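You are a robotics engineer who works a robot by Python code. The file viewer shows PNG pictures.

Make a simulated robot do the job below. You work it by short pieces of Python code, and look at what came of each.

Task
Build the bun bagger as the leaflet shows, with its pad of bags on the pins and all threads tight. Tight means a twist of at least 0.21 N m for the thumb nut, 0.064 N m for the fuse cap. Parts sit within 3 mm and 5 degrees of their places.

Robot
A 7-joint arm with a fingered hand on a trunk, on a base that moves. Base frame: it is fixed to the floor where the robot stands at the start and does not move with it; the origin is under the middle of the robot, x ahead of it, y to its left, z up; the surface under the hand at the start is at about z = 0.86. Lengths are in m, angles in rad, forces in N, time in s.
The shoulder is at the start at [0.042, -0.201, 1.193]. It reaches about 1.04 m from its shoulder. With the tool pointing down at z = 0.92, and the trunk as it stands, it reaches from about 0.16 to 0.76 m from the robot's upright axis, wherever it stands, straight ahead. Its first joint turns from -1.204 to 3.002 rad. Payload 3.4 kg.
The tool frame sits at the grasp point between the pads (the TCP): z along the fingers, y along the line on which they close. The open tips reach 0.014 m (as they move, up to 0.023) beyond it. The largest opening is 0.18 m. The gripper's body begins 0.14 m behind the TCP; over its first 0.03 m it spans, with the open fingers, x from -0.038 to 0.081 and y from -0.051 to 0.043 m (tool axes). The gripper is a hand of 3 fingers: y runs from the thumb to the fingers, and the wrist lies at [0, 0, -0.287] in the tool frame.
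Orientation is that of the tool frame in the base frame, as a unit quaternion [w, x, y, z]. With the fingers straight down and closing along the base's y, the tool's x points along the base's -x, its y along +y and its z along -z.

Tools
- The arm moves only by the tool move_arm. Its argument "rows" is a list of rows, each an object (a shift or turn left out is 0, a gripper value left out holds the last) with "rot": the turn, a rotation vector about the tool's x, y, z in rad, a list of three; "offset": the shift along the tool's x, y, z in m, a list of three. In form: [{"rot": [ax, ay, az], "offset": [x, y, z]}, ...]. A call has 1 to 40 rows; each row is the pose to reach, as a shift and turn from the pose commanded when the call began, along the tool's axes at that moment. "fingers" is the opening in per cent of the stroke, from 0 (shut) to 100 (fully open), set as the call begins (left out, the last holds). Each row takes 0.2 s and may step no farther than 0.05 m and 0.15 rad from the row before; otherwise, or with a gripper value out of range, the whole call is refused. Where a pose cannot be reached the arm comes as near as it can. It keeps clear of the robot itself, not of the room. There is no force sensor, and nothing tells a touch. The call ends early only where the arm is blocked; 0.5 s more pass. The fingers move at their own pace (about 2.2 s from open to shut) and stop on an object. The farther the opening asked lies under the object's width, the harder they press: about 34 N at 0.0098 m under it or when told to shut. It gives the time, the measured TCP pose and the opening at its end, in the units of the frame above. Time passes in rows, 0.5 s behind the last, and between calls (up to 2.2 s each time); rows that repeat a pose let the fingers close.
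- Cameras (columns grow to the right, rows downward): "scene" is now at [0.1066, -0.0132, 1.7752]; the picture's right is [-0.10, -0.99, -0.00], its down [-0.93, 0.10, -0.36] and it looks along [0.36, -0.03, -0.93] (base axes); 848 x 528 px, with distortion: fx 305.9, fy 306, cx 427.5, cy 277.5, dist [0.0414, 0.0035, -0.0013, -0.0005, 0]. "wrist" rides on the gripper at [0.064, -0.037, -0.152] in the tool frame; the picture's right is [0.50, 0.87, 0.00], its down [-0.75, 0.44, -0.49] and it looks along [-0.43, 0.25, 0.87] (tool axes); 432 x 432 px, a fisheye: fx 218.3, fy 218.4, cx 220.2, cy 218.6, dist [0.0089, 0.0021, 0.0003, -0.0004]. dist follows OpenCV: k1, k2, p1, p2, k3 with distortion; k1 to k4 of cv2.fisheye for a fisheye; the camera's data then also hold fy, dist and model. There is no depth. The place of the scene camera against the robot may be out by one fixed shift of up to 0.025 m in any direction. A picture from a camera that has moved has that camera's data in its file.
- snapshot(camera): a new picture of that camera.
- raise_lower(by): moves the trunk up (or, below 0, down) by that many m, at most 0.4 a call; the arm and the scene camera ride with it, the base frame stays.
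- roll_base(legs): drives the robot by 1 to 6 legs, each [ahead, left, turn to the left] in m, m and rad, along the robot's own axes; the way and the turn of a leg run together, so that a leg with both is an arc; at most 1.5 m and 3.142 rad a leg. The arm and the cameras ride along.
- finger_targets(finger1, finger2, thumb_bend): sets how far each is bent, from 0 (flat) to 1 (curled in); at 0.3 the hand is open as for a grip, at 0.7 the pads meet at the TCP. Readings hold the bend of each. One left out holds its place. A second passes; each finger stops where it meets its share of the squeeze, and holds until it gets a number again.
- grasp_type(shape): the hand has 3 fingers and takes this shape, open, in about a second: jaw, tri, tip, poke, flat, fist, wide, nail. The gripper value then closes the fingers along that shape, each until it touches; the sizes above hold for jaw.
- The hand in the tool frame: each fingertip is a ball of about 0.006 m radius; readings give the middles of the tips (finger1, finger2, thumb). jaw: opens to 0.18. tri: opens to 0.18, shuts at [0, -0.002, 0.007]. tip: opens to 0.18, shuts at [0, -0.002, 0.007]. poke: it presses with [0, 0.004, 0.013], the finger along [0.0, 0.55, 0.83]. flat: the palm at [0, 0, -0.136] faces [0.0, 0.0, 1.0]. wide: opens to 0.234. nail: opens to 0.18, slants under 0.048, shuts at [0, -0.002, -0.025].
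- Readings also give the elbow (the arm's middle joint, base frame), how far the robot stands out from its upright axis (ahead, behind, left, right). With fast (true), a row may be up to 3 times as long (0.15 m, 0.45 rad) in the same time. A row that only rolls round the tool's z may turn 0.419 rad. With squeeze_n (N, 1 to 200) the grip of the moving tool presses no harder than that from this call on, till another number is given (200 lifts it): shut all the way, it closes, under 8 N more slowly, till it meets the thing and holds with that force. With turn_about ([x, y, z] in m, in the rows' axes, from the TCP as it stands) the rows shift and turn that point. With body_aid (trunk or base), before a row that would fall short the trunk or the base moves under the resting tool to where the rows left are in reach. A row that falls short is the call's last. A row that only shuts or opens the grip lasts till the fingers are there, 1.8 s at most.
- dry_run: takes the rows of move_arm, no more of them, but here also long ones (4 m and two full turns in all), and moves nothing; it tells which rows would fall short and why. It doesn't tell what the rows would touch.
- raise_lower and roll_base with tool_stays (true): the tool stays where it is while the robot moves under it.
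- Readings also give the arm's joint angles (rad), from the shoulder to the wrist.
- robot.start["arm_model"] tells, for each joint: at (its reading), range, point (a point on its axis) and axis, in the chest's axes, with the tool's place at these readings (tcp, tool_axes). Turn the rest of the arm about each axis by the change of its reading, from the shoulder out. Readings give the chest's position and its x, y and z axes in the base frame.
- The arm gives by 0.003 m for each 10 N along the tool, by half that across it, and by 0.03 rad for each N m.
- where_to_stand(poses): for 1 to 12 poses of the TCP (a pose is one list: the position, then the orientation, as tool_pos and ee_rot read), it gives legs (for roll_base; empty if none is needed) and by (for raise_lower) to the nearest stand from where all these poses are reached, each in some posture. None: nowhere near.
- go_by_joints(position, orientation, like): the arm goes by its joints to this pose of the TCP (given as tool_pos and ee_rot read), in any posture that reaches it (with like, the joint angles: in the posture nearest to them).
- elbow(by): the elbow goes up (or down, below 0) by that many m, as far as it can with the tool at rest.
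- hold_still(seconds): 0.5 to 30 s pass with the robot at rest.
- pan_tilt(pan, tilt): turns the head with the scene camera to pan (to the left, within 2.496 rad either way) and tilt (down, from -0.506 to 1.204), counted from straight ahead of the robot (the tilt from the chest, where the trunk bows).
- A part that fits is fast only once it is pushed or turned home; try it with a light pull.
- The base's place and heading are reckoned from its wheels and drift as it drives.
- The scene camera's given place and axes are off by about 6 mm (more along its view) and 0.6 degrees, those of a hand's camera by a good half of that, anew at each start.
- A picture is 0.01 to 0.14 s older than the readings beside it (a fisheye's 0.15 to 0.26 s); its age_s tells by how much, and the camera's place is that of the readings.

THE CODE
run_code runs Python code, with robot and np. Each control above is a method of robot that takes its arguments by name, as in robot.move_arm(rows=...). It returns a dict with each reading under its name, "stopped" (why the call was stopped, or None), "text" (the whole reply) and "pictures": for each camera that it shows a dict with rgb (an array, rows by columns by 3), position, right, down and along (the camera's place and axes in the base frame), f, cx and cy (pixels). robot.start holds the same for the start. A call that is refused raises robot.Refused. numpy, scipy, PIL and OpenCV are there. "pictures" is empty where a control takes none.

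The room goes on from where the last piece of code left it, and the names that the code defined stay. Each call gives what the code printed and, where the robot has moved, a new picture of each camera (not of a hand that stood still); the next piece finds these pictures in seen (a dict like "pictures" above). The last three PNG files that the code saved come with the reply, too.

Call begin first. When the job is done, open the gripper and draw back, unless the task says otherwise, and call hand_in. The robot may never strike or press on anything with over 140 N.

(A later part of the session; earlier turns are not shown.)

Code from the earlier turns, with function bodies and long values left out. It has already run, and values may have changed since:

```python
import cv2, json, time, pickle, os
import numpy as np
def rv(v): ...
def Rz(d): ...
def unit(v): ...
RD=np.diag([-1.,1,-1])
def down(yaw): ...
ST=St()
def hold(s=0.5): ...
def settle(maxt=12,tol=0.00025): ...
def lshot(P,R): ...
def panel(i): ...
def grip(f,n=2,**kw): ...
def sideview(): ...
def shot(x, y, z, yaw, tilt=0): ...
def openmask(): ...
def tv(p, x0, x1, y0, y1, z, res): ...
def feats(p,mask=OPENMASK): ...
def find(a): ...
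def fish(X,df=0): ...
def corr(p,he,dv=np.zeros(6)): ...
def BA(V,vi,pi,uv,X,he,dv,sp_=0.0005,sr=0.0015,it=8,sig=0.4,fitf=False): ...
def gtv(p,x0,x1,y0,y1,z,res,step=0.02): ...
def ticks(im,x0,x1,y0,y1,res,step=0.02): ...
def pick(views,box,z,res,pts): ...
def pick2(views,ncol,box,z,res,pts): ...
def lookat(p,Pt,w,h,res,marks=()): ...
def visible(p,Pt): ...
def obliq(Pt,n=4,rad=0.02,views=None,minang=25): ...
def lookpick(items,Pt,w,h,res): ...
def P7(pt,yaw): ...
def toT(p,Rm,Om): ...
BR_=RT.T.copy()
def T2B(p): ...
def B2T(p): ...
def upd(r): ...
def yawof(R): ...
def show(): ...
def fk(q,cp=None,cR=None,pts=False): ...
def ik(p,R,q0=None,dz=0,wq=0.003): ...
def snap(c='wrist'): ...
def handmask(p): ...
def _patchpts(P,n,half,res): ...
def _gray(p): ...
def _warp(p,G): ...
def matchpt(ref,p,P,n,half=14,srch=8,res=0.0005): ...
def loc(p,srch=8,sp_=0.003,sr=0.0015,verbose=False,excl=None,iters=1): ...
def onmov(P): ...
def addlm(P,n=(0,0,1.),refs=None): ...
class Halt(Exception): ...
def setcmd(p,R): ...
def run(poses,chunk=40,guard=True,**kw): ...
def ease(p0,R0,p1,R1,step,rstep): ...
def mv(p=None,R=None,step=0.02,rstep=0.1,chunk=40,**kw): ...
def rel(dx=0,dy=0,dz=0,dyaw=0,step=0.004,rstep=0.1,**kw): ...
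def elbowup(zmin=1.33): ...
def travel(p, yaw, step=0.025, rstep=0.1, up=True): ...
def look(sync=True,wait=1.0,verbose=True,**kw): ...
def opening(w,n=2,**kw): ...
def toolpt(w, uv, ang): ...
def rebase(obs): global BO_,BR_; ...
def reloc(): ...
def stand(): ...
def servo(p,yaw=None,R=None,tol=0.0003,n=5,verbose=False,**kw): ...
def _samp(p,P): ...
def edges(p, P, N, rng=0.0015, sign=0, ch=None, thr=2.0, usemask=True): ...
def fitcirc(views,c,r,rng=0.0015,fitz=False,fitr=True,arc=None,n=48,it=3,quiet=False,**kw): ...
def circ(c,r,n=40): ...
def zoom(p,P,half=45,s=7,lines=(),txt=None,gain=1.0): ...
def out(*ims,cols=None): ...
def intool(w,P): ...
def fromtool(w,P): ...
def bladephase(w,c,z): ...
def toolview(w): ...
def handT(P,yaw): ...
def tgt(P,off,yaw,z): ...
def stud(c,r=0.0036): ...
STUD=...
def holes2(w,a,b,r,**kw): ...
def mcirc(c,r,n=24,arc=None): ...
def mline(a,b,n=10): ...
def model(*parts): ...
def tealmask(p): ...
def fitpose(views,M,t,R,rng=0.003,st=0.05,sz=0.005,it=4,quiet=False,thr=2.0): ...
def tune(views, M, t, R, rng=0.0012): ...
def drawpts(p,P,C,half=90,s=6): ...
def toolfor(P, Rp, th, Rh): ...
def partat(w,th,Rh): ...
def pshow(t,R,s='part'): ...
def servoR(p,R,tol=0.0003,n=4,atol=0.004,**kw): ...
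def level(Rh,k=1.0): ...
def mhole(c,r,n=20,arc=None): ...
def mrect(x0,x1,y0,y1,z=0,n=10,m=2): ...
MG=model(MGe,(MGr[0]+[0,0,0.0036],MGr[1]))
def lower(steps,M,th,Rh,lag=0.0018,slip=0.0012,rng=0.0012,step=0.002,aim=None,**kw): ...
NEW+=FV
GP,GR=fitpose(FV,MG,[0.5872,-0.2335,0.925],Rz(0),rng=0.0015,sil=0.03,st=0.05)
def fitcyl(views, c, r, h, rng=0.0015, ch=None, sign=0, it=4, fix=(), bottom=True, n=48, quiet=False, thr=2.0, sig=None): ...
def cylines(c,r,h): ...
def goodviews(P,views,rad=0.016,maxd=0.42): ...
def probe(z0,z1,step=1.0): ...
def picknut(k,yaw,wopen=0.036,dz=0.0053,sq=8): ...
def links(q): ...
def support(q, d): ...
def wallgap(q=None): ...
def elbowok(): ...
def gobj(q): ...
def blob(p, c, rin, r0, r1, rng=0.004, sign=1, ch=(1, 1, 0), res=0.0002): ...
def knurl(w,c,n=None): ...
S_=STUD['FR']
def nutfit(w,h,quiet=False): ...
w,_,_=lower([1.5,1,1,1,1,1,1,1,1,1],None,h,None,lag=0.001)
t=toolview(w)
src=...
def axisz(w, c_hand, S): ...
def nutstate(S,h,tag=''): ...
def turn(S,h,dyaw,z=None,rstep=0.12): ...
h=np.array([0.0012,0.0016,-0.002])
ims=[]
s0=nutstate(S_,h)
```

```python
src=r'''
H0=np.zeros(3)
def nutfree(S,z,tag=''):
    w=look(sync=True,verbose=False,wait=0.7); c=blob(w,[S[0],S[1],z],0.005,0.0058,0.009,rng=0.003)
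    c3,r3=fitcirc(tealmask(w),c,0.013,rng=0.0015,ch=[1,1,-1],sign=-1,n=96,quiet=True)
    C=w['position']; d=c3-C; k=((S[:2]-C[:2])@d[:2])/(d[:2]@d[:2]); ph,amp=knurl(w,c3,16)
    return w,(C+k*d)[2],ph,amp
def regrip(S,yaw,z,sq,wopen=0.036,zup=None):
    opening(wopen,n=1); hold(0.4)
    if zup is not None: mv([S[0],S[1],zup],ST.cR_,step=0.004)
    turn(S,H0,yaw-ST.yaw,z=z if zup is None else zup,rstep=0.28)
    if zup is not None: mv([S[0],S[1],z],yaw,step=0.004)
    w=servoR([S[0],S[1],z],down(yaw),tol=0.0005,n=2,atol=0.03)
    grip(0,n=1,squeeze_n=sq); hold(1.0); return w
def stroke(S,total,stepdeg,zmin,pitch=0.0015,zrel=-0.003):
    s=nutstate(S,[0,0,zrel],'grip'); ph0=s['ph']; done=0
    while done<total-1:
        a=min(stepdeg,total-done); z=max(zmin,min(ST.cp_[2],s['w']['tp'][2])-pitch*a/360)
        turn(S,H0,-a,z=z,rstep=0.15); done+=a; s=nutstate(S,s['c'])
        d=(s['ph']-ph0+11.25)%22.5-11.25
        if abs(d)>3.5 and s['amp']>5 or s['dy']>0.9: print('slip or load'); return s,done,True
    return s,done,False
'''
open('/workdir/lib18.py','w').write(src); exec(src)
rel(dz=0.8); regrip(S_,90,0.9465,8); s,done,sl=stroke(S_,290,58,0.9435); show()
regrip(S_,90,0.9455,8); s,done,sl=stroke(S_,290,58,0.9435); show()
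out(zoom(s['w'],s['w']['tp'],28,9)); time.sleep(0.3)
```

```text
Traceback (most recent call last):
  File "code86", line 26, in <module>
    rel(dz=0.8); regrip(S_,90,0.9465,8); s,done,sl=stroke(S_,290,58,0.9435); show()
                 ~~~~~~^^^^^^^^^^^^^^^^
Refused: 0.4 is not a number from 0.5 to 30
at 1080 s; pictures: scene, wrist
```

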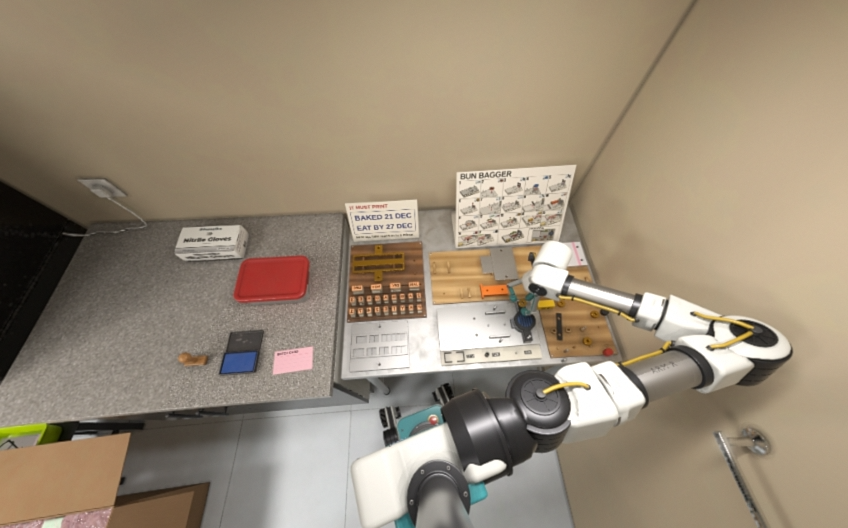

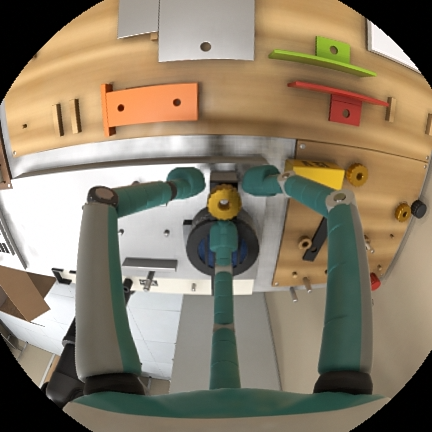

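```python
s=open('/workdir/lib18.py').read().replace('hold(0.4)','hold(0.5)').replace('rstep=0.28','rstep=0.145').replace('rstep=0.15)','rstep=0.14)'); open('/workdir/lib18.py','w').write(s); exec(s)
regrip(S_,90,0.9465,8); s,done,sl=stroke(S_,290,58,0.9435); show()
if not sl: regrip(S_,90,0.9455,8); s,done,sl=stroke(S_,290,58,0.9435); show()
out(zoom(s['w'],s['w']['tp'],28,9)); time.sleep(0.3)
```

```text
servo 2 err [ 0.09 -0.64 -0.58] ang [ 0.8 -6.8 -4.8] n 9
grip yaw 90.0 yawlag 0.02 tcpz 946.8 lag -0.2 xy-cmd [-0.2 -0.2] nutz 944.9 miss 0.7 knurl 2.3 (9) w 0.0255 n10
 yaw 32.0 yawlag 0.23 tcpz 947.1 lag 0.5 xy-cmd [0.3 0.1] nutz 943.2 miss -0.1 knurl 1.9 (11) w 0.0262 n33
 yaw -26.0 yawlag 0.03 tcpz 946.6 lag 0.2 xy-cmd [-0.3 -0.1] nutz 942.2 miss -0.7 knurl 0.4 (6) w 0.0262 n24
 yaw -84.0 yawlag -0.10 tcpz 946.0 lag -0.1 xy-cmd [0.4 0.5] nutz 940.8 miss 0.4 knurl 1.7 (7) w 0.0261 n24
 yaw -142.0 yawlag -0.08 tcpz 945.7 lag -0.1 xy-cmd [0.7 0.2] nutz 941.6 miss -0.2 knurl 2.5 (7) w 0.0260 n10
 yaw -200.0 yawlag 0.06 tcpz 945.5 lag -0.0 xy-cmd [ 0.3 -0.3] nutz 945.3 miss -1.0 knurl -0.2 (3) w 0.0256 n10
p [ 644.4 -236.2  947.2] yaw 160.1 z [ 0.003 -0.003 -1.   ] w 0.0256 q [ 0.81  1.74 -1.25  2.38  1.32 -1.19  2.9 ] elb [ 0.376 -0.444  1.376] trunk [-0.45, 0.092] t 1110.8
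servo 0 err [-0.36 -0.08  0.21] ang [-1.4  4.1 -1.5] n 12
grip yaw 90.0 yawlag -0.00 tcpz 945.0 lag -0.2 xy-cmd [-0.1  0.1] nutz 942.8 miss 0.2 knurl 4.1 (12) w 0.0241 n11
 yaw 32.0 yawlag -0.09 tcpz 944.8 lag -0.0 xy-cmd [-0.  -0.5] nutz 943.1 miss -0.1 knurl 8.3 (12) w 0.0246 n35
slip or load
p [ 644.8 -236.   947.1] yaw 31.9 z [ 0.  0. -1.] w 0.0246 q [ 0.74  1.75 -1.2   2.37  1.32 -1.17 -1.15] elb [ 0.377 -0.442  1.383] trunk [-0.45, 0.092] t 1126.7
at 1127 s; pictures: scene, wrist, o35.png
```

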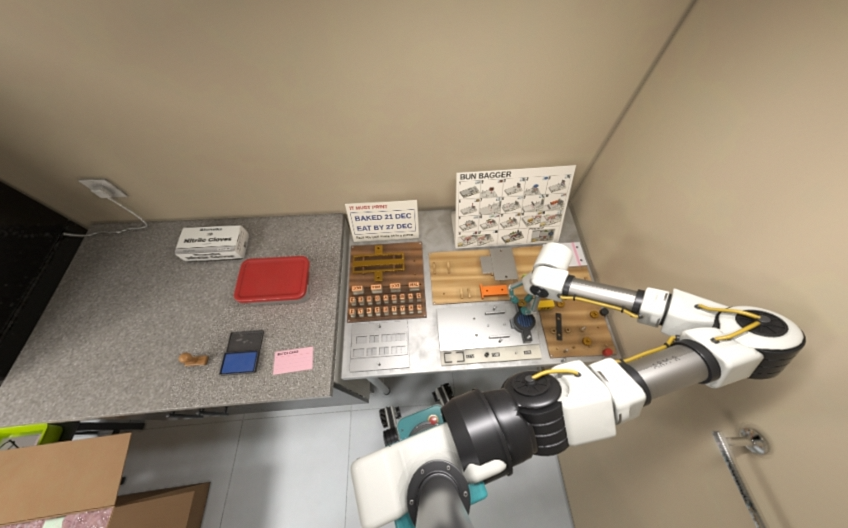

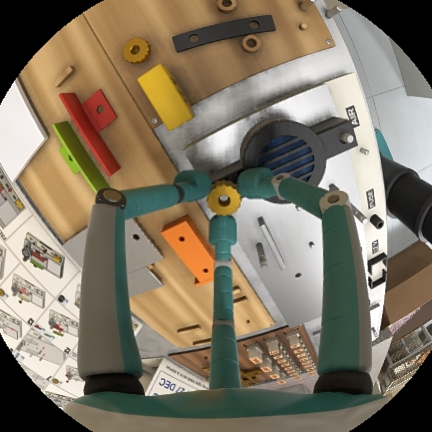

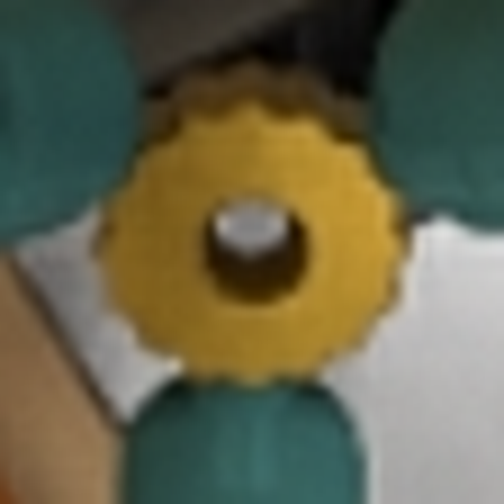

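```python
s=open('/workdir/lib18.py').read().replace("d=(s['ph']-ph0+11.25)%22.5-11.25\n        if abs(d)>3.5 and s['amp']>5 or s['dy']>0.9","d=(s['ph']-ph0+11.25)%22.5-11.25; ph0=s['ph'] if s['amp']>5 else ph0\n        if abs(d)>6 and s['amp']>5 or s['dy']>0.9"); open('/workdir/lib18.py','w').write(s); exec(s)
s,done,sl=stroke(S_,225,56.25,0.9435)
if not sl: regrip(S_,90,0.9445,8); s,done,sl=stroke(S_,281.25,56.25,0.9432)
show(); out(zoom(s['w'],s['w']['tp'],28,9)); time.sleep(0.3)
```

```text
grip yaw 32.0 yawlag -0.08 tcpz 944.8 lag -0.0 xy-cmd [ 0.  -0.6] nutz 943.2 miss -0.0 knurl 8.4 (11) w 0.0246 n35
 yaw -24.2 yawlag -0.26 tcpz 944.2 lag -0.3 xy-cmd [-0.7  0.2] nutz 941.3 miss 0.1 knurl 10.2 (8) w 0.0239 n24
 yaw -80.5 yawlag -0.16 tcpz 943.7 lag -0.3 xy-cmd [0.1 0.8] nutz 940.2 miss 0.2 knurl 10.3 (8) w 0.0246 n27
 yaw -136.8 yawlag -0.49 tcpz 943.3 lag -0.2 xy-cmd [0.8 0.5] nutz 940.9 miss -0.3 knurl -10.9 (8) w 0.0246 n16
 yaw -193.0 yawlag 0.01 tcpz 943.1 lag -0.4 xy-cmd [0.5 0.6] nutz 947.9 miss -2.2 knurl 0.6 (2) w 0.0245 n10
servo 2 err [-0.15 -0.06  0.1 ] ang [-1.7  4.8  2.8] n 14
grip yaw 90.0 yawlag 0.05 tcpz 944.3 lag -0.1 xy-cmd [ 0.1 -0.2] nutz 941.8 miss 0.4 knurl -1.7 (9) w 0.0250 n15
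 yaw 33.8 yawlag -0.02 tcpz 944.6 lag 0.5 xy-cmd [-0.2  0. ] nutz 941.0 miss 0.3 knurl -2.8 (12) w 0.0252 n36
 yaw -22.5 yawlag 0.08 tcpz 943.9 lag 0.1 xy-cmd [-0.5  0.7] nutz 940.2 miss -0.1 knurl -4.2 (8) w 0.0248 n25
 yaw -78.8 yawlag 0.27 tcpz 943.8 lag 0.2 xy-cmd [0.2 0.8] nutz 939.1 miss 0.0 knurl -4.1 (11) w 0.0243 n24
 yaw -135.0 yawlag 0.03 tcpz 944.0 lag 0.7 xy-cmd [0.5 0.7] nutz 939.7 miss -0.3 knurl -2.6 (9) w 0.0242 n18
 yaw -191.2 yawlag 0.03 tcpz 944.0 lag 0.8 xy-cmd [0.2 0.3] nutz 946.3 miss -2.6 knurl 10.6 (1) w 0.0237 n13
p [ 644.6 -235.8  945.3] yaw 168.7 z [-0.005 -0.003 -1.   ] w 0.0237 q [ 0.74  1.75 -1.17  2.38  1.34 -1.19  2.75] elb [ 0.378 -0.444  1.378] trunk [-0.445, 0.097] t 1169.7
at 1170 s; pictures: scene, wrist, o36.png
```

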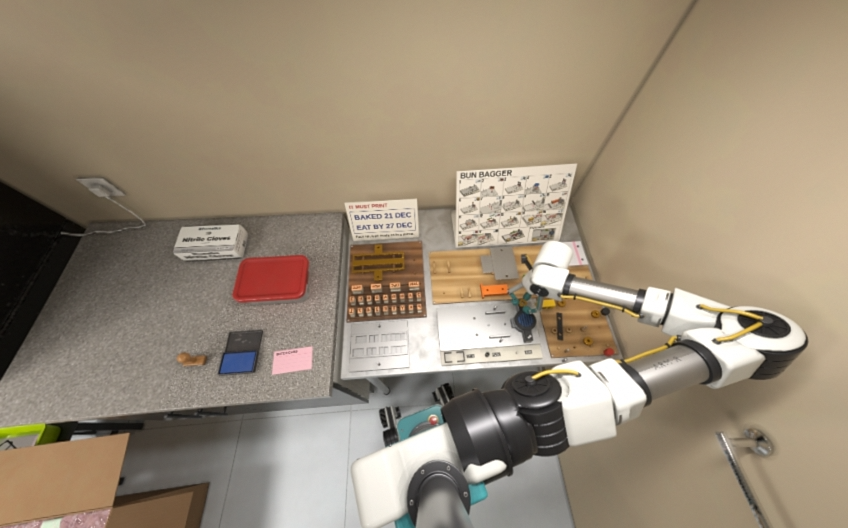

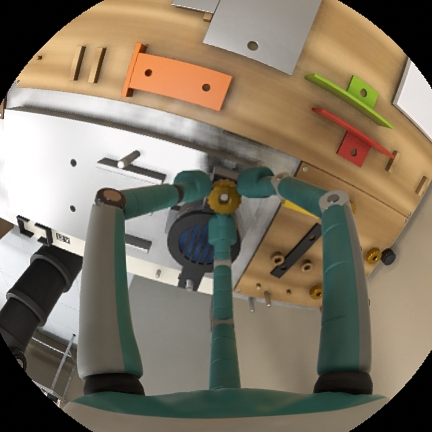

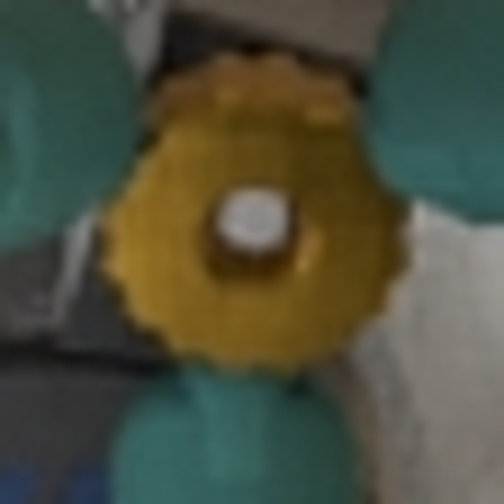

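```python
src=r'''
def nutstate(S,zn,tag=''):
    w=look(sync=False,verbose=False,wait=0.7); t=toolview(w); c0=RD@w['tR'].T@(np.array([S[0],S[1],zn])-w['tp'])
    c,r=fitcirc(tealmask(t),c0,0.013,rng=0.0018,ch=[1,1,-1],sign=-1,n=96,quiet=True,fitr=False)
    z,miss=axisz(w,c,S); ph,amp=knurl(t,c,16)
    dy=(yawof(w['tR'])-yawof(ST.cR_)+180)%360-180
    print(tag,'yaw %.0f ylag %.2f tcpz %.1f lag %.1f'%(ST.yaw,dy,w['tp'][2]*1000,(w['tp'][2]-ST.cp_[2])*1000),((w['tp']-ST.cp_)[:2]*1000).round(1),'nutz %.1f miss %.1f knurl %.1f (%.0f) w %.4f'%(z*1000,miss*1000,ph,amp,ST.w))
    return dict(w=w,z=z,ph=ph,amp=amp,dy=dy,c=c)
def stroke(S,total,stepdeg,zmin,pitch=0.0014,h=H0):
    s=nutstate(S,ST.zn,'grip'); ph0=s['ph']; done=0
    while done<total-1:
        a=min(stepdeg,total-done); z=max(zmin,ST.cp_[2]-pitch*a/360)
        turn(S,h,-a,z=z,rstep=0.14); done+=a; ST.zn-=pitch*a/360; s=nutstate(S,ST.zn)
        d=(s['ph']-ph0+11.25)%22.5-11.25; ph0=s['ph'] if s['amp']>4 else ph0
        if abs(d)>6 and s['amp']>4 or s['dy']>0.9: print('slip or load'); return s,done,True
    return s,done,False
'''
open('/workdir/lib19.py','w').write(src); exec(src)
ST.zn=0.9393
for k in range(2):
    regrip(S_,90,0.944,8,zup=0.946); s,done,sl=stroke(S_,225,56.25,0.9437)
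    if sl: break
show(); out(zoom(s['w'],s['w']['tp'],28,9)); time.sleep(0.3)
```

```text
servo 2 err [-0.07 -0.69  0.21] ang [ 4.6 -5.8  2.5] n 13
grip yaw 90 ylag -0.08 tcpz 943.2 lag -0.6 [ 0.1 -0.5] nutz 939.8 miss 0.7 knurl 9.1 (10) w 0.0247
 yaw 34 ylag 0.15 tcpz 944.0 lag 0.3 [-0.2  0.3] nutz 940.3 miss -0.3 knurl 9.7 (11) w 0.0245
 yaw -22 ylag 0.10 tcpz 943.5 lag -0.2 [0.2 0.2] nutz 937.8 miss -0.8 knurl 10.1 (3) w 0.0246
 yaw -79 ylag 0.10 tcpz 943.6 lag -0.1 [0.1 0.5] nutz 938.6 miss 0.5 knurl 10.6 (9) w 0.0238
 yaw -135 ylag 0.14 tcpz 943.7 lag -0.0 [ 1.1 -0.2] nutz 939.8 miss -0.2 knurl -10.1 (8) w 0.0242
servo 2 err [-0.03 -1.5   0.25] ang [-1.3  0.1 -3.1] n 9
grip yaw 90 ylag -0.05 tcpz 943.7 lag -0.0 [-0.4 -0. ] nutz 939.9 miss 0.6 knurl -10.8 (9) w 0.0241
 yaw 34 ylag 0.15 tcpz 944.1 lag 0.4 [-0.4 -0. ] nutz 939.5 miss -0.3 knurl -4.7 (9) w 0.0242
slip or load
p [ 644.5 -235.6  943.5] yaw 33.9 z [ 0.005 -0.003 -1.   ] w 0.0242 q [ 0.62  1.78 -1.06  2.39  1.35 -1.15 -1.18] elb [ 0.377 -0.443  1.389] trunk [-0.44, 0.103] t 1217.6
at 1218 s; pictures: scene, wrist, o37.png
```

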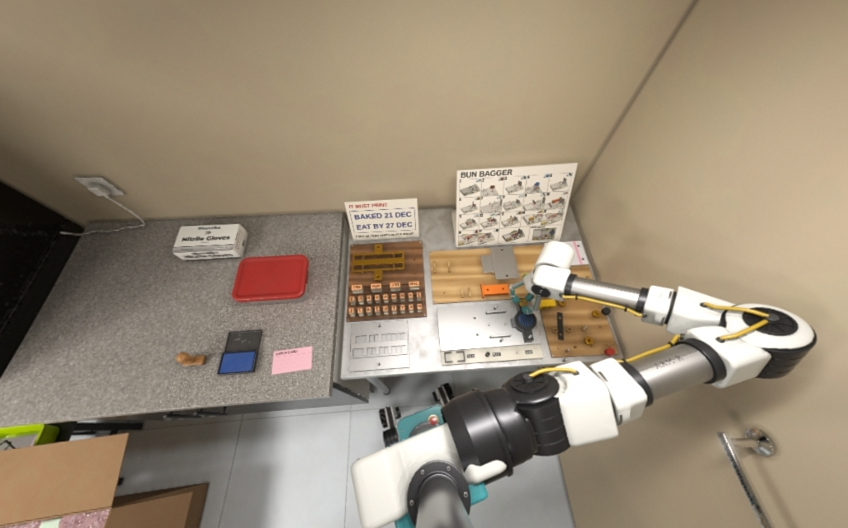

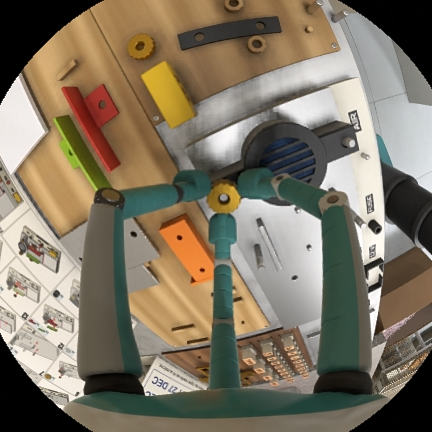

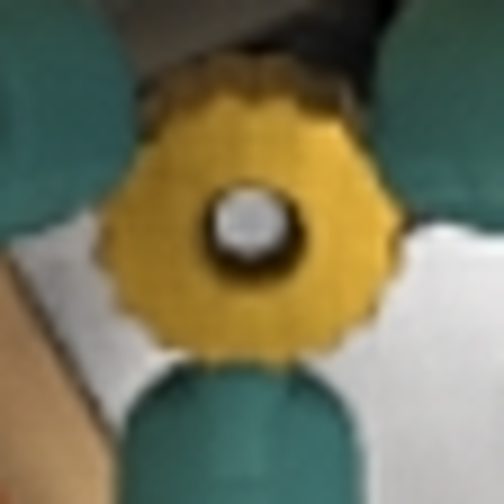

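```python
for a in (7,7,7,7,30,30,30):
    turn(S_,H0,-a); s=nutstate(S_,ST.zn)
```

```text
yaw 27 ylag 0.10 tcpz 944.2 lag 0.5 [0.  0.3] nutz 939.9 miss -0.6 knurl -4.5 (8) w 0.0240
 yaw 20 ylag 0.12 tcpz 944.2 lag 0.5 [-0.   0.5] nutz 939.7 miss -0.5 knurl -2.6 (7) w 0.0245
 yaw 13 ylag 0.17 tcpz 943.9 lag 0.2 [-0.4  0.7] nutz 939.5 miss -0.3 knurl -3.2 (7) w 0.0243
 yaw 6 ylag 0.17 tcpz 943.9 lag 0.2 [0.2 0.1] nutz 938.3 miss -1.1 knurl -1.7 (3) w 0.0248
 yaw -24 ylag 0.10 tcpz 943.9 lag 0.2 [0.3 0. ] nutz 938.2 miss -1.1 knurl 1.8 (3) w 0.0242
 yaw -54 ylag 0.15 tcpz 943.6 lag -0.1 [ 0.4 -0.2] nutz 936.9 miss -0.4 knurl 7.5 (5) w 0.0247
 yaw -84 ylag -0.14 tcpz 943.8 lag 0.1 [ 0.9 -1.2] nutz 937.8 miss 0.8 knurl -2.7 (4) w 0.0254
at 1231 s; pictures: scene, wrist
```

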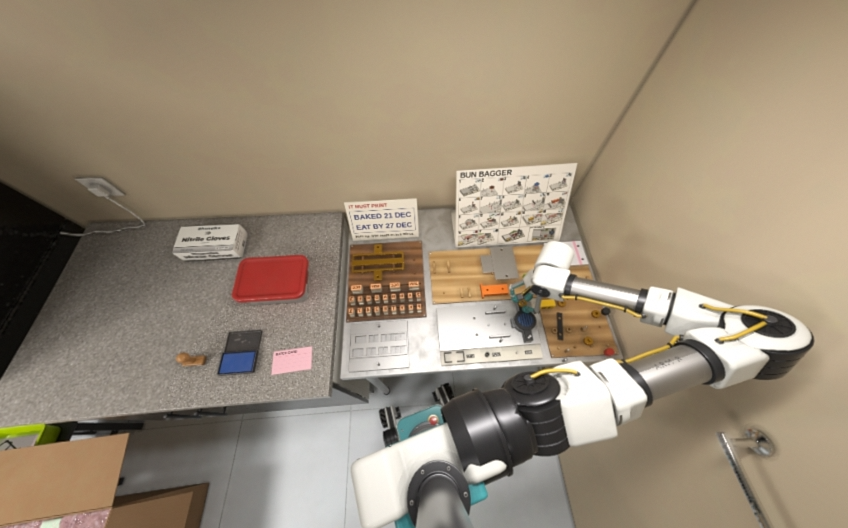

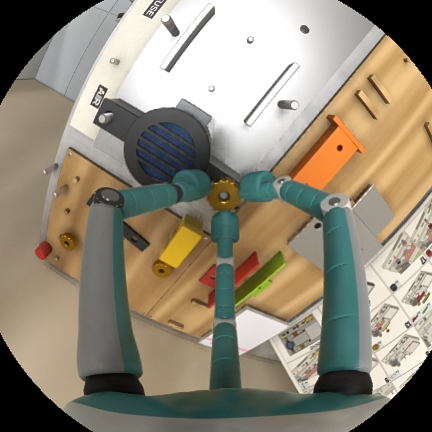

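```python
ST.zn=0.9375
regrip(S_,110,0.9415,16,zup=0.946); hold(1.5); s=nutstate(S_,ST.zn,'grip'); ims=[zoom(s['w'],s['w']['tp'],45,5)]
for a in (5,5,5,5,5,5,5,5):
    turn(S_,H0,-a); s=nutstate(S_,ST.zn)
    if s['dy']>0.85: break
ims.append(zoom(s['w'],s['w']['tp'],45,5)); print(ST.tips); out(*ims); time.sleep(0.3)
```

```text
servo 2 err [-0.18  0.23  0.05] ang [-2.1  0.7  0.1] n 10
grip yaw 110 ylag 0.06 tcpz 940.8 lag -0.7 [-0.   0.1] nutz 940.1 miss 0.5 knurl 5.1 (11) w 0.0246
 yaw 105 ylag 0.26 tcpz 940.8 lag -0.6 [-0.   0.4] nutz 940.1 miss 0.5 knurl 9.8 (10) w 0.0250
 yaw 100 ylag 0.56 tcpz 940.9 lag -0.5 [0.1 0.6] nutz 940.4 miss 0.4 knurl -8.8 (9) w 0.0249
 yaw 95 ylag 0.52 tcpz 940.7 lag -0.8 [-0.1 -0.1] nutz 939.6 miss 0.8 knurl -10.3 (9) w 0.0255
 yaw 90 ylag 0.49 tcpz 940.8 lag -0.6 [ 0.3 -0.1] nutz 939.4 miss 0.5 knurl -10.4 (11) w 0.0247
 yaw 85 ylag 0.48 tcpz 941.1 lag -0.3 [-0.3  0.1] nutz 939.8 miss 0.4 knurl -9.7 (10) w 0.0254
 yaw 80 ylag 0.58 tcpz 940.9 lag -0.5 [-0.1 -0.4] nutz 938.1 miss 0.7 knurl -9.1 (8) w 0.0254
 yaw 75 ylag 0.58 tcpz 941.0 lag -0.4 [-0.5 -0.3] nutz 939.3 miss 0.6 knurl -9.0 (9) w 0.0256
 yaw 70 ylag 0.59 tcpz 941.1 lag -0.4 [-0.6  0. ] nutz 939.7 miss -0.0 knurl -8.0 (9) w 0.0252
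[[ 0.0147  0.0084  0.0071]
 [-0.0138  0.0077  0.0075]
 [-0.0004 -0.0171  0.0061]]
at 1261 s; pictures: scene, wrist, o38.png
```

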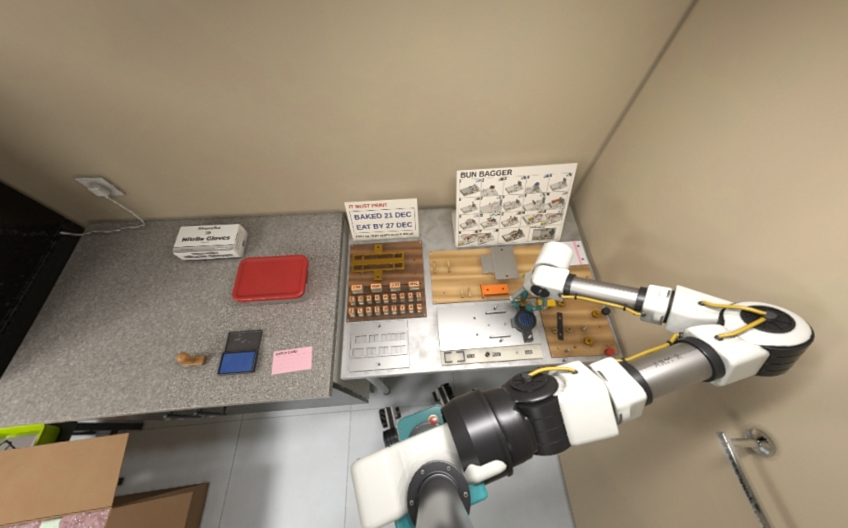

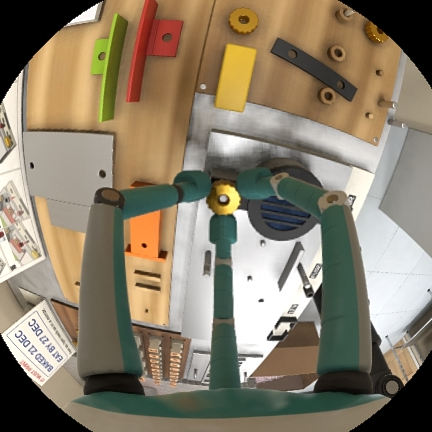

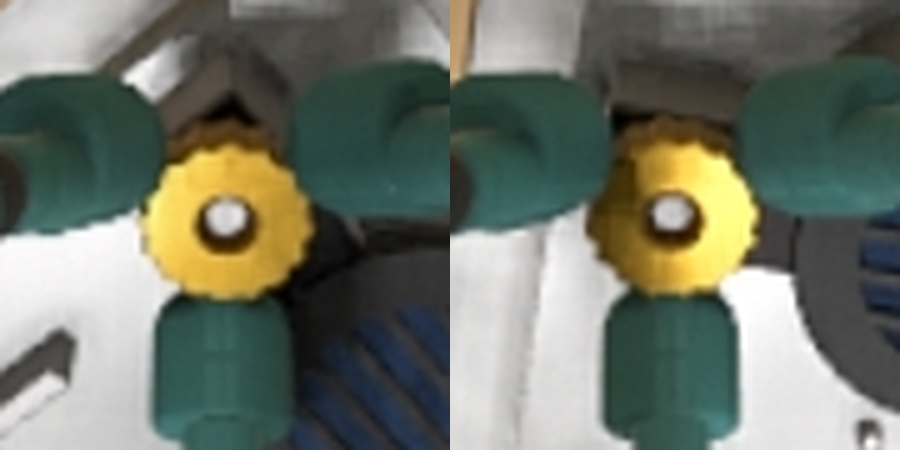

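```python
turn(S_,H0,6); regrip(S_,110,0.9415,24,zup=0.946); hold(2); s=nutstate(S_,ST.zn,'grip')
for a in (5,5,5,5,5,5,5,5):
    turn(S_,H0,-a); s=nutstate(S_,ST.zn)
    if s['dy']>0.95: break
print(ST.tips); out(zoom(s['w'],s['w']['tp'],45,5)); time.sleep(0.3)
```

```text
servo 0 err [ 0.31 -0.06  0.69] ang [-1.5  1.2  1.3] n 11
grip yaw 110 ylag 0.07 tcpz 940.5 lag -0.3 [0.2 0.1] nutz 940.0 miss 0.5 knurl -2.0 (12) w 0.0251
 yaw 105 ylag 0.16 tcpz 940.4 lag -0.4 [-0.3  0.2] nutz 940.2 miss 0.7 knurl 2.7 (11) w 0.0252
 yaw 100 ylag 0.71 tcpz 940.0 lag -0.8 [-0.5  0.7] nutz 939.9 miss 0.6 knurl 7.5 (9) w 0.0252
 yaw 95 ylag 0.65 tcpz 940.5 lag -0.4 [-0.5  0.1] nutz 940.1 miss 1.0 knurl 8.0 (10) w 0.0255
 yaw 90 ylag 1.00 tcpz 939.9 lag -0.9 [-0.3 -0.4] nutz 939.0 miss 0.8 knurl 6.6 (11) w 0.0251
[[ 0.0152  0.0089  0.007 ]
 [-0.0146  0.0091  0.0057]
 [ 0.     -0.016   0.0062]]
at 1279 s; pictures: scene, wrist, o39.png
```

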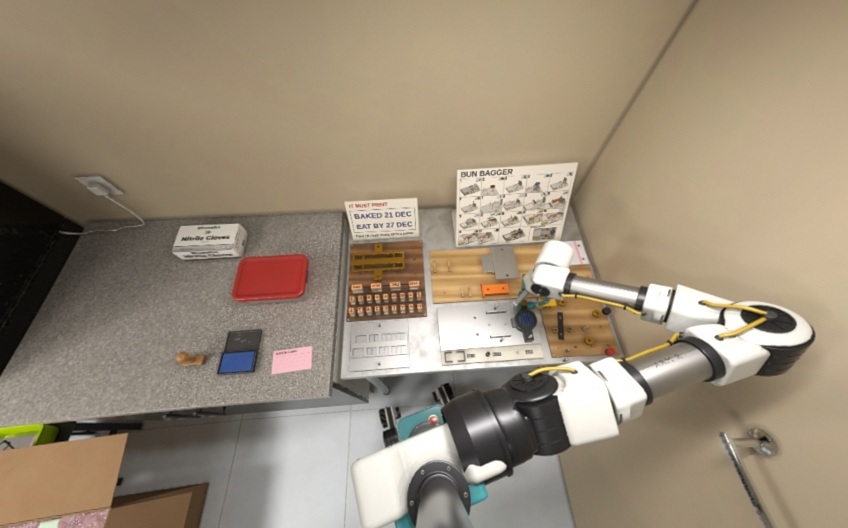

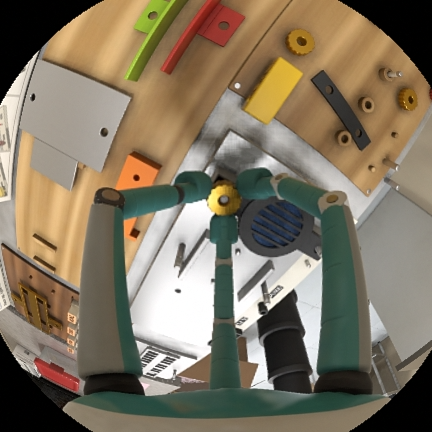

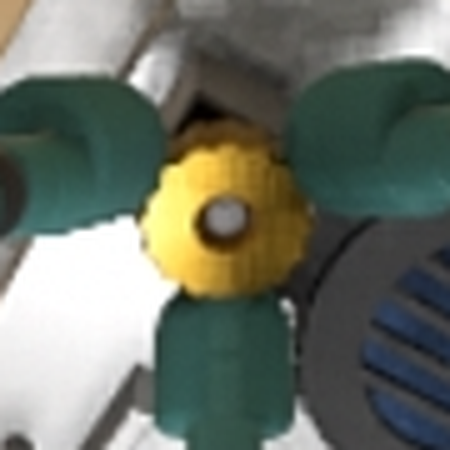

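```python
n=0
for a in (5,5,5,5):
    turn(S_,H0,-a); s=nutstate(S_,ST.zn); n=n+1 if s['dy']>0.98 else 0
    if n>=2: break
print('unwind')
for a in (1.5,1.5,1.5,1.5,1.5,1.5):
    turn(S_,H0,a); s=nutstate(S_,ST.zn)
    if s['dy']<0.1: break
```

```text
yaw 85 ylag 0.76 tcpz 940.4 lag -0.4 [-0.3 -0.3] nutz 938.5 miss 0.7 knurl 6.6 (10) w 0.0258
 yaw 80 ylag 1.02 tcpz 940.7 lag -0.1 [-0.7 -0. ] nutz 939.1 miss 0.6 knurl 9.1 (9) w 0.0256
 yaw 75 ylag 0.42 tcpz 942.7 lag 1.9 [6.7 1.6] nutz 939.3 miss 0.8 knurl -6.4 (5) w 0.0055
 yaw 70 ylag 0.38 tcpz 942.3 lag 1.5 [7.3 1.7] nutz 938.3 miss 1.1 knurl -0.9 (5) w 0.0050
unwind
 yaw 72 ylag 0.02 tcpz 942.7 lag 1.9 [7.1 1.7] nutz 938.7 miss 0.8 knurl -2.8 (4) w 0.0049
at 1287 s; pictures: scene, wrist
```

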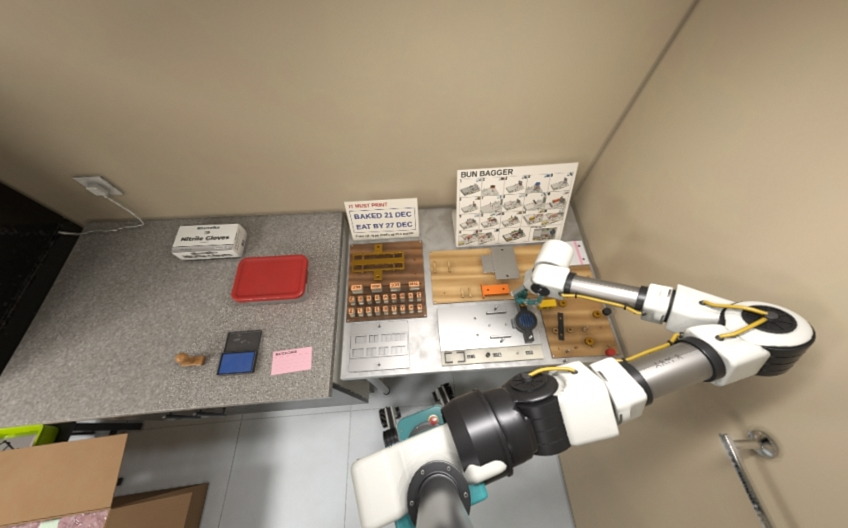

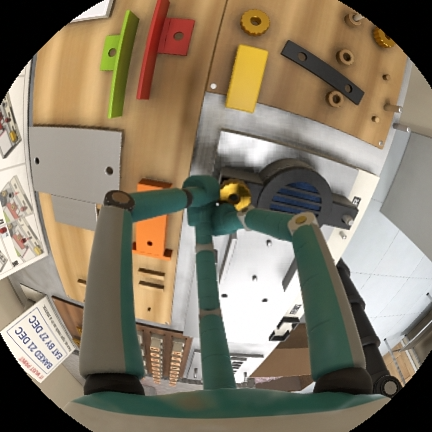

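```python
opening(0.045,n=1,squeeze_n=8); hold(1); rel(dz=35,step=0.008); ST.free=True; w=look(); print(ST.tips); ST.free=False
opening(0.18); FV=[]
for p_,y_ in [([0.61,-0.234,0.985],60),([0.62,-0.234,0.985],-30),([0.62,-0.22,0.985],-120)]:
    travel(p_,y_); FV.append(look())
NEW+=FV
fitpose(FV,MG,GP,Rz(0),rng=0.0015,sil=0.03,st=0.05)
c,r=fitcirc([tealmask(v) for v in FV],[S_[0],S_[1],0.938],0.013,rng=0.0015,ch=[1,1,-1],sign=-1,n=96,fitz=True)
out(*[lookat(v,[0.62,-0.234,0.925],0.12,0.09,0.12/640) for v in FV]); show(); time.sleep(0.3)
```

```text
vis [ 644.42 -232.83  976.33] yaw 71.73 tilt [-3.1 -3. ] n 30 | vis-cmd [-0.78  0.87  0.52] vis-cam [ 1.5  1.  -0.7] w 0.0447
[[ 0.0268  0.0149  0.0072]
 [-0.0248  0.0141  0.0069]
 [ 0.0005 -0.0296  0.0071]]
vis [ 610.13 -233.86  985.26] yaw 59.96 tilt [ 4.1 -4.8] n 28 | vis-cmd [0.13 0.14 0.26] vis-cam [ 0.7  1.  -0.7] w 0.179
vis [ 619.87 -234.12  984.53] yaw -29.96 tilt [-1.9  4.5] n 17 | vis-cmd [-0.13 -0.12 -0.47] vis-cam [ 0.  -0.3  0. ] w 0.179
vis [ 622.16 -220.23  984.05] yaw -120.13 tilt [1.8 2.9] n 21 | vis-cmd [ 2.16 -0.23 -0.95] vis-cam [ 1.5  1.9 -1.2] w 0.179
pose [ 587.44 -233.35  925.25] yaw -0.05 lean(deg) [ 0.37 -0.79] n 184 med 0.27 sd [0.55 0.24 0.08] [0.09 0.07 0.14]
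circ [ 644.58 -233.65  937.58] d 25.28 n 269 med 0.20
p [ 620.6 -223.3  985.6] yaw -120.2 z [ 0.003  0.004 -1.   ] w 0.179 q [ 0.67  1.87 -1.    2.49  1.46 -1.2   1.52] elb [ 0.357 -0.44   1.409] trunk [-0.435, 0.107] t 1309.0
at 1309 s; pictures: scene, wrist, o40.png
```

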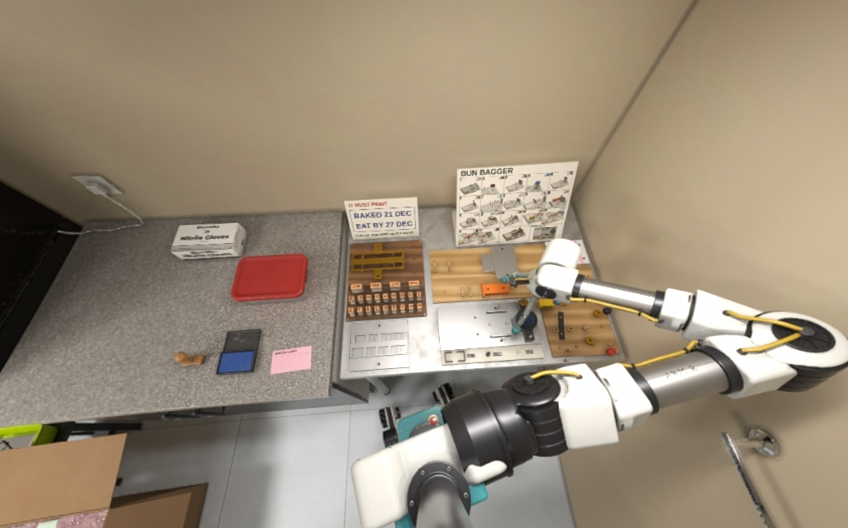

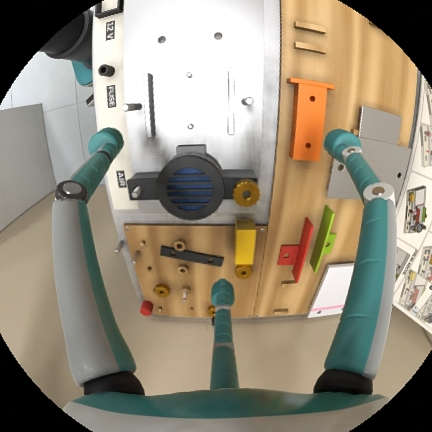

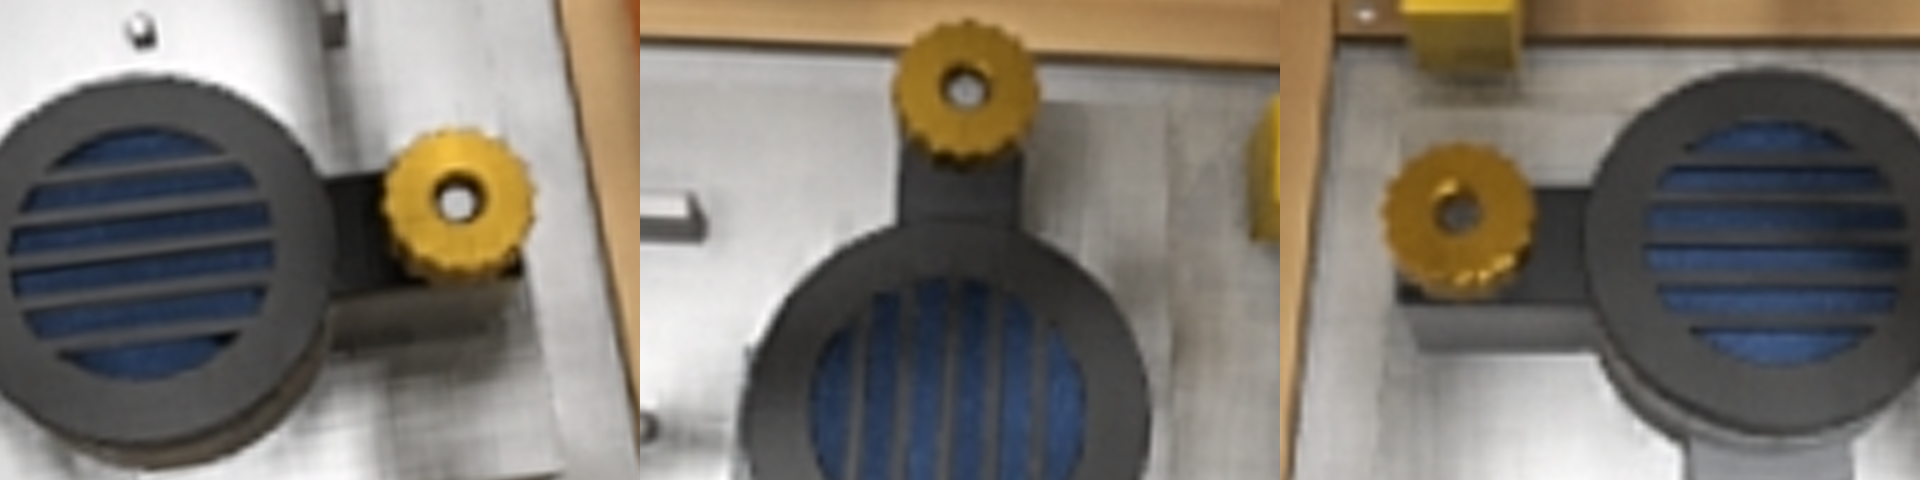

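```python
STUD['FR'][:2]=[0.6449,-0.2337]
opening(0.036); travel([0.6449,-0.2337,0.965],90); mv([0.6449,-0.2337,0.946],90,step=0.005); w=servoR([0.6449,-0.2337,0.9405],down(90),tol=0.0004,n=3,atol=0.03)
grip(0,n=1,squeeze_n=16); hold(2); w=look(sync=False); z0=w['tp'][2]
for i in range(10):
    rel(dz=1); w=look(sync=False,verbose=False,wait=0.6); print('cmd %.1f tcp %.1f lag %.2f'%(ST.cp_[2]*1000,w['tp'][2]*1000,(w['tp'][2]-ST.cp_[2])*1000),ST.w)
    if w['tp'][2]-z0>0.0025: break
mv([*ST.cp_[:2],w['tp'][2]],ST.cR_); opening(0.04,n=1); hold(0.6); rel(dz=35,step=0.008); look()
```

```text
servo 3 err [ 0.65 -0.68  0.12] ang [ 0.6 -2.   2.6] n 11
vis [ 644.92 -233.05  940.07] yaw 89.89 tilt [-2.5 -0.7] n 11 | vis-cmd [ 0.67 -0.03 -0.31] vis-cam [ 0.3  2.1 -0.9] w 0.0226
cmd 941.4 tcp 940.4 lag -1.01 0.0224
cmd 942.4 tcp 940.7 lag -1.64 0.0224
cmd 943.4 tcp 941.0 lag -2.38 0.0225
cmd 944.4 tcp 941.5 lag -2.85 0.0224
cmd 945.4 tcp 941.8 lag -3.55 0.0224
cmd 946.4 tcp 942.3 lag -4.04 0.0217
cmd 947.4 tcp 943.0 lag -4.42 0.0218
vis [ 643.9  -232.88  978.19] yaw 89.84 tilt [-2.1 -0.3] n 22 | vis-cmd [-0.35  0.13  0.23] vis-cam [ 0.2  0.3 -1.7] w 0.041
at 1346 s; pictures: scene, wrist
```

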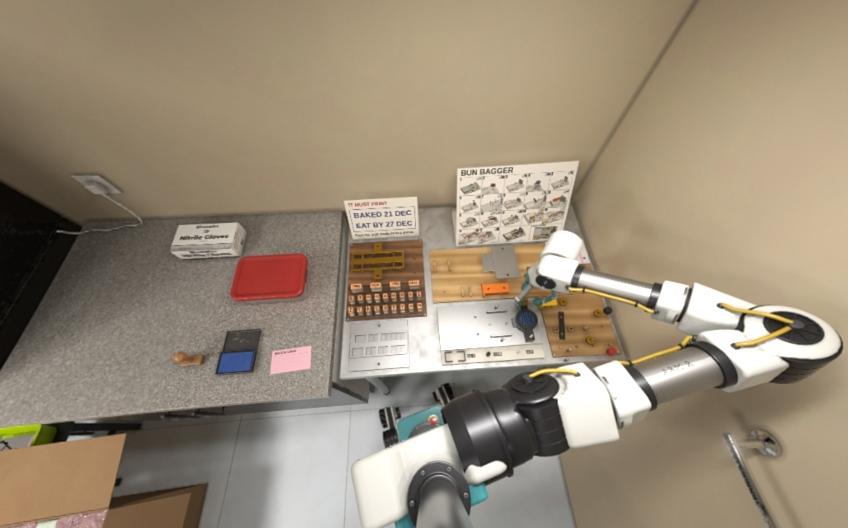

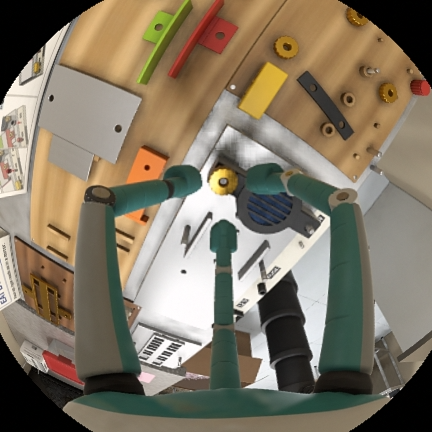

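```python
src=r'''
def shift(dx,dy,dth=0):
    b=np.array(ST.r['robot x, y, heading']); hd=b[2]+np.arctan2(BR_[1,0],BR_[0,0]); v=rv([0,0,-hd])@[dx,dy,0]
    legs=[[float(v[0]),float(v[1]),0]]+([[0,0,float(np.radians(dth))]] if dth else [])
    upd(robot.roll_base(legs=legs)); hold(14); settle(); ST.yaw+=dth; q=reloc(); stand(); return q
'''
open('/workdir/lib20.py','w').write(src); exec(src)
travel([0.80,-0.27,1.04],-60); opening(0.18); upd(robot.raise_lower(by=0.05,tool_stays=True)); settle(); print(wallgap())
q=shift(-0.125,0.04); show(); print(wallgap())
upd(robot.pan_tilt(pan=-0.55,tilt=1.05))
for n,P,y in [('NR',[0.529,-0.234,0.945],90),('fuse',[0.49,-0.094,0.92],-60),('bay',[0.49,0.015,0.90],-60),('cap',[0.473,-0.498,0.892],-180),('tray',[0.836,-0.2,0.89],-120),('pin2',[0.457,-0.349,0.89],-120)]:
    q,e=ik(np.array(P),down(y)); print(n,round(e,4),q.round(2),wallgap(q))
```

```text
(np.float64(0.06968528074986818), 'elbow')
loc n=18/19 med 0.20 dp [ 3.41  2.07 -1.65] dr [-1.3 -0.8  2.2] tcp [ 678.13 -234.65 1039.45]
rebase 0.127 [ 3.41  2.07 -1.65]
loc n=18/20 med 0.25 dp [-0.04  0.01  0.01] dr [-1.4 -1.1  0.1] tcp [ 678.09 -234.64 1039.46]
rebase 0.004 [-0.04  0.01  0.01]
stand [0.094 0.154] 15.7 shoulder [ 0.168 -0.037  1.389]
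p [ 678.5 -236.5 1038.8] yaw -59.6 z [ 0.001 -0.003 -1.   ] w 0.18 q [ 0.88  1.44 -0.98  1.88  1.46 -1.51  0.16] elb [ 0.337 -0.376  1.358] trunk [-0.496, 0.046] t 1379.1
(np.float64(0.10577033675167147), 'elbow')
NR 0.0001 [ 0.63  1.73 -1.22  2.25  1.29 -1.04 -2.24] (np.float64(0.07141598873740468), 'elbow')
fuse 0.0001 [ 0.57  1.48 -1.21  2.43  1.01 -1.24  0.79] (np.float64(0.09385365793494588), 'elbow')
bay 0.0001 [ 0.56  1.13 -1.18  2.4   0.91 -1.5   0.96] (np.float64(0.1614693603945273), 'elbow')
cap 0.0001 [ 0.67  1.84 -1.54  1.69  1.75 -0.72  1.63] (np.float64(0.005874255108761717), 'hand')
tray 0.0001 [ 1.01  0.83 -1.09  0.95  1.24 -1.39  0.86] (np.float64(0.25479173845741365), 'elbow')
pin2 0.0001 [ 0.76  1.87 -1.64  2.13  1.26 -0.74  1.19] (np.float64(0.0656257334976248), 'elbow')
at 1380 s; pictures: scene, wrist
```

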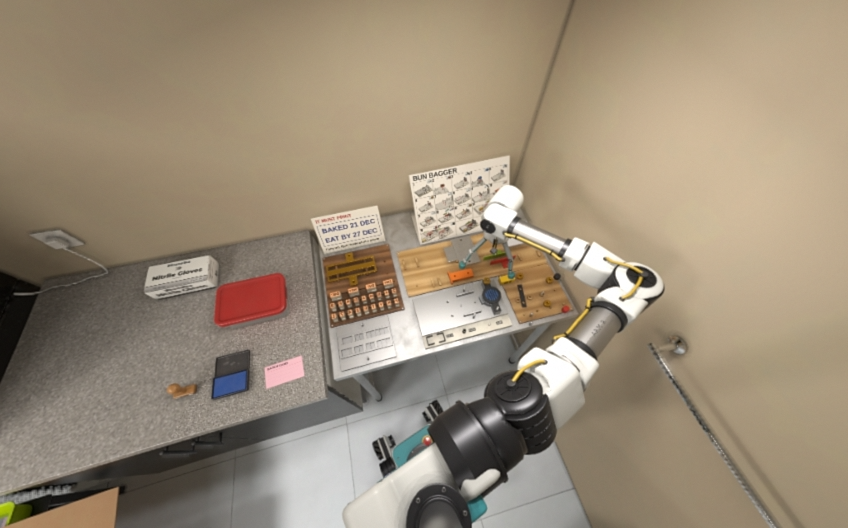

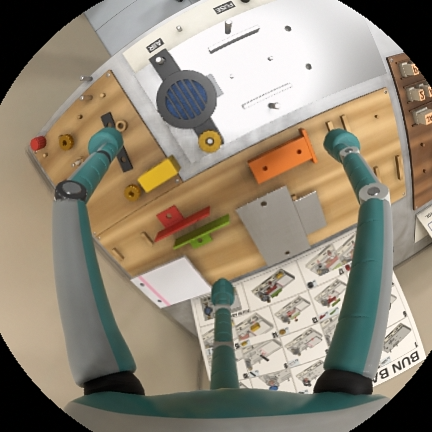

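```python
s=open('/workdir/lib13.py').read(); s=s[s.index('def picknut'):]
s=s.replace("c,_,_=fitcyl(w,[P[0],P[1],0.8807],0.0138,0.009,ch=[0,0,1],sign=1,fix='zrh')","c=blob(w,[P[0],P[1],0.8811],0.005,0.0058,0.009,rng=0.003); print('nut at',c)").replace('0.8807','0.8811')
open('/workdir/lib13.py','w').write(s); exec(s)
opening(0.036); travel([0.66,-0.38,0.97],-120)
w,h=picknut('A',-120,dz=0.0045); t=toolview(w); a0=zoom(t,h,30,9,[circ(h,0.013),circ(h,0.0049)])
rel(dz=70,step=0.012); S_=STUD['NR']; travel([0.56,-0.30,0.98],-30); travel([S_[0],S_[1],0.97],90); settle(); w=look(); h=nutfit(w,h); show(); t=toolview(w)
out(a0,zoom(t,h,30,9,[circ(h,0.013),circ(h,0.0049)])); time.sleep(0.3)
```

```text
vis [ 655.31 -391.55  935.79] yaw -120.08 tilt [-2.6 -4. ] n 10 | vis-cmd [-1.01  1.36  0.79] vis-cam [-1.8  0.6  0.1] w 0.0353
vis [ 657.45 -392.39  909.35] yaw -120.16 tilt [2.6 3.7] n 7 | vis-cmd [ 1.12  0.52 -0.65] vis-cam [-0.3  0.   0.3] w 0.0353
nut at [ 0.6559 -0.3927  0.8811]
servo 2 err [-0.66 -0.07  0.49] ang [-2.2  1.1  2.3] n 7
vis [ 655.14 -393.54  885.65] yaw -120.17 tilt [0.5 3.3] n 6 | vis-cmd [-0.78 -0.83  0.05] vis-cam [-1.3  0.6 -0.1] w 0.0353
0.0232
vis [ 655.43 -391.55  901.03] yaw -120.23 tilt [0.5 4.2] n 7 | vis-cmd [0.29 1.99 0.38] vis-cam [ 0.2  0.1 -0.3] w 0.0235
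nut blob [ 0.  -0.2] rim [0.22 0.5 ] 27.1 hole [-0.11  0.49] 8.8
vis [ 528.28 -236.25  970.27] yaw 90.00 tilt [-3.4  1.5] n 8 | vis-cmd [-0.92 -2.35  0.27] vis-cam [-0.3  0.4  0. ] w 0.0241
nut blob [0.6  0.89] rim [0.28 0.48] 25.2 hole [0.52 0.97] 10.0
p [ 529.7 -237.8  969. ] yaw 90.1 z [-0.001  0.001 -1.   ] w 0.0241 q [ 0.61  1.78 -1.15  2.28  1.34 -1.06 -2.26] elb [ 0.255 -0.406  1.442] trunk [-0.496, 0.046] t 1418.7
at 1419 s; pictures: scene, wrist, o41.png
```

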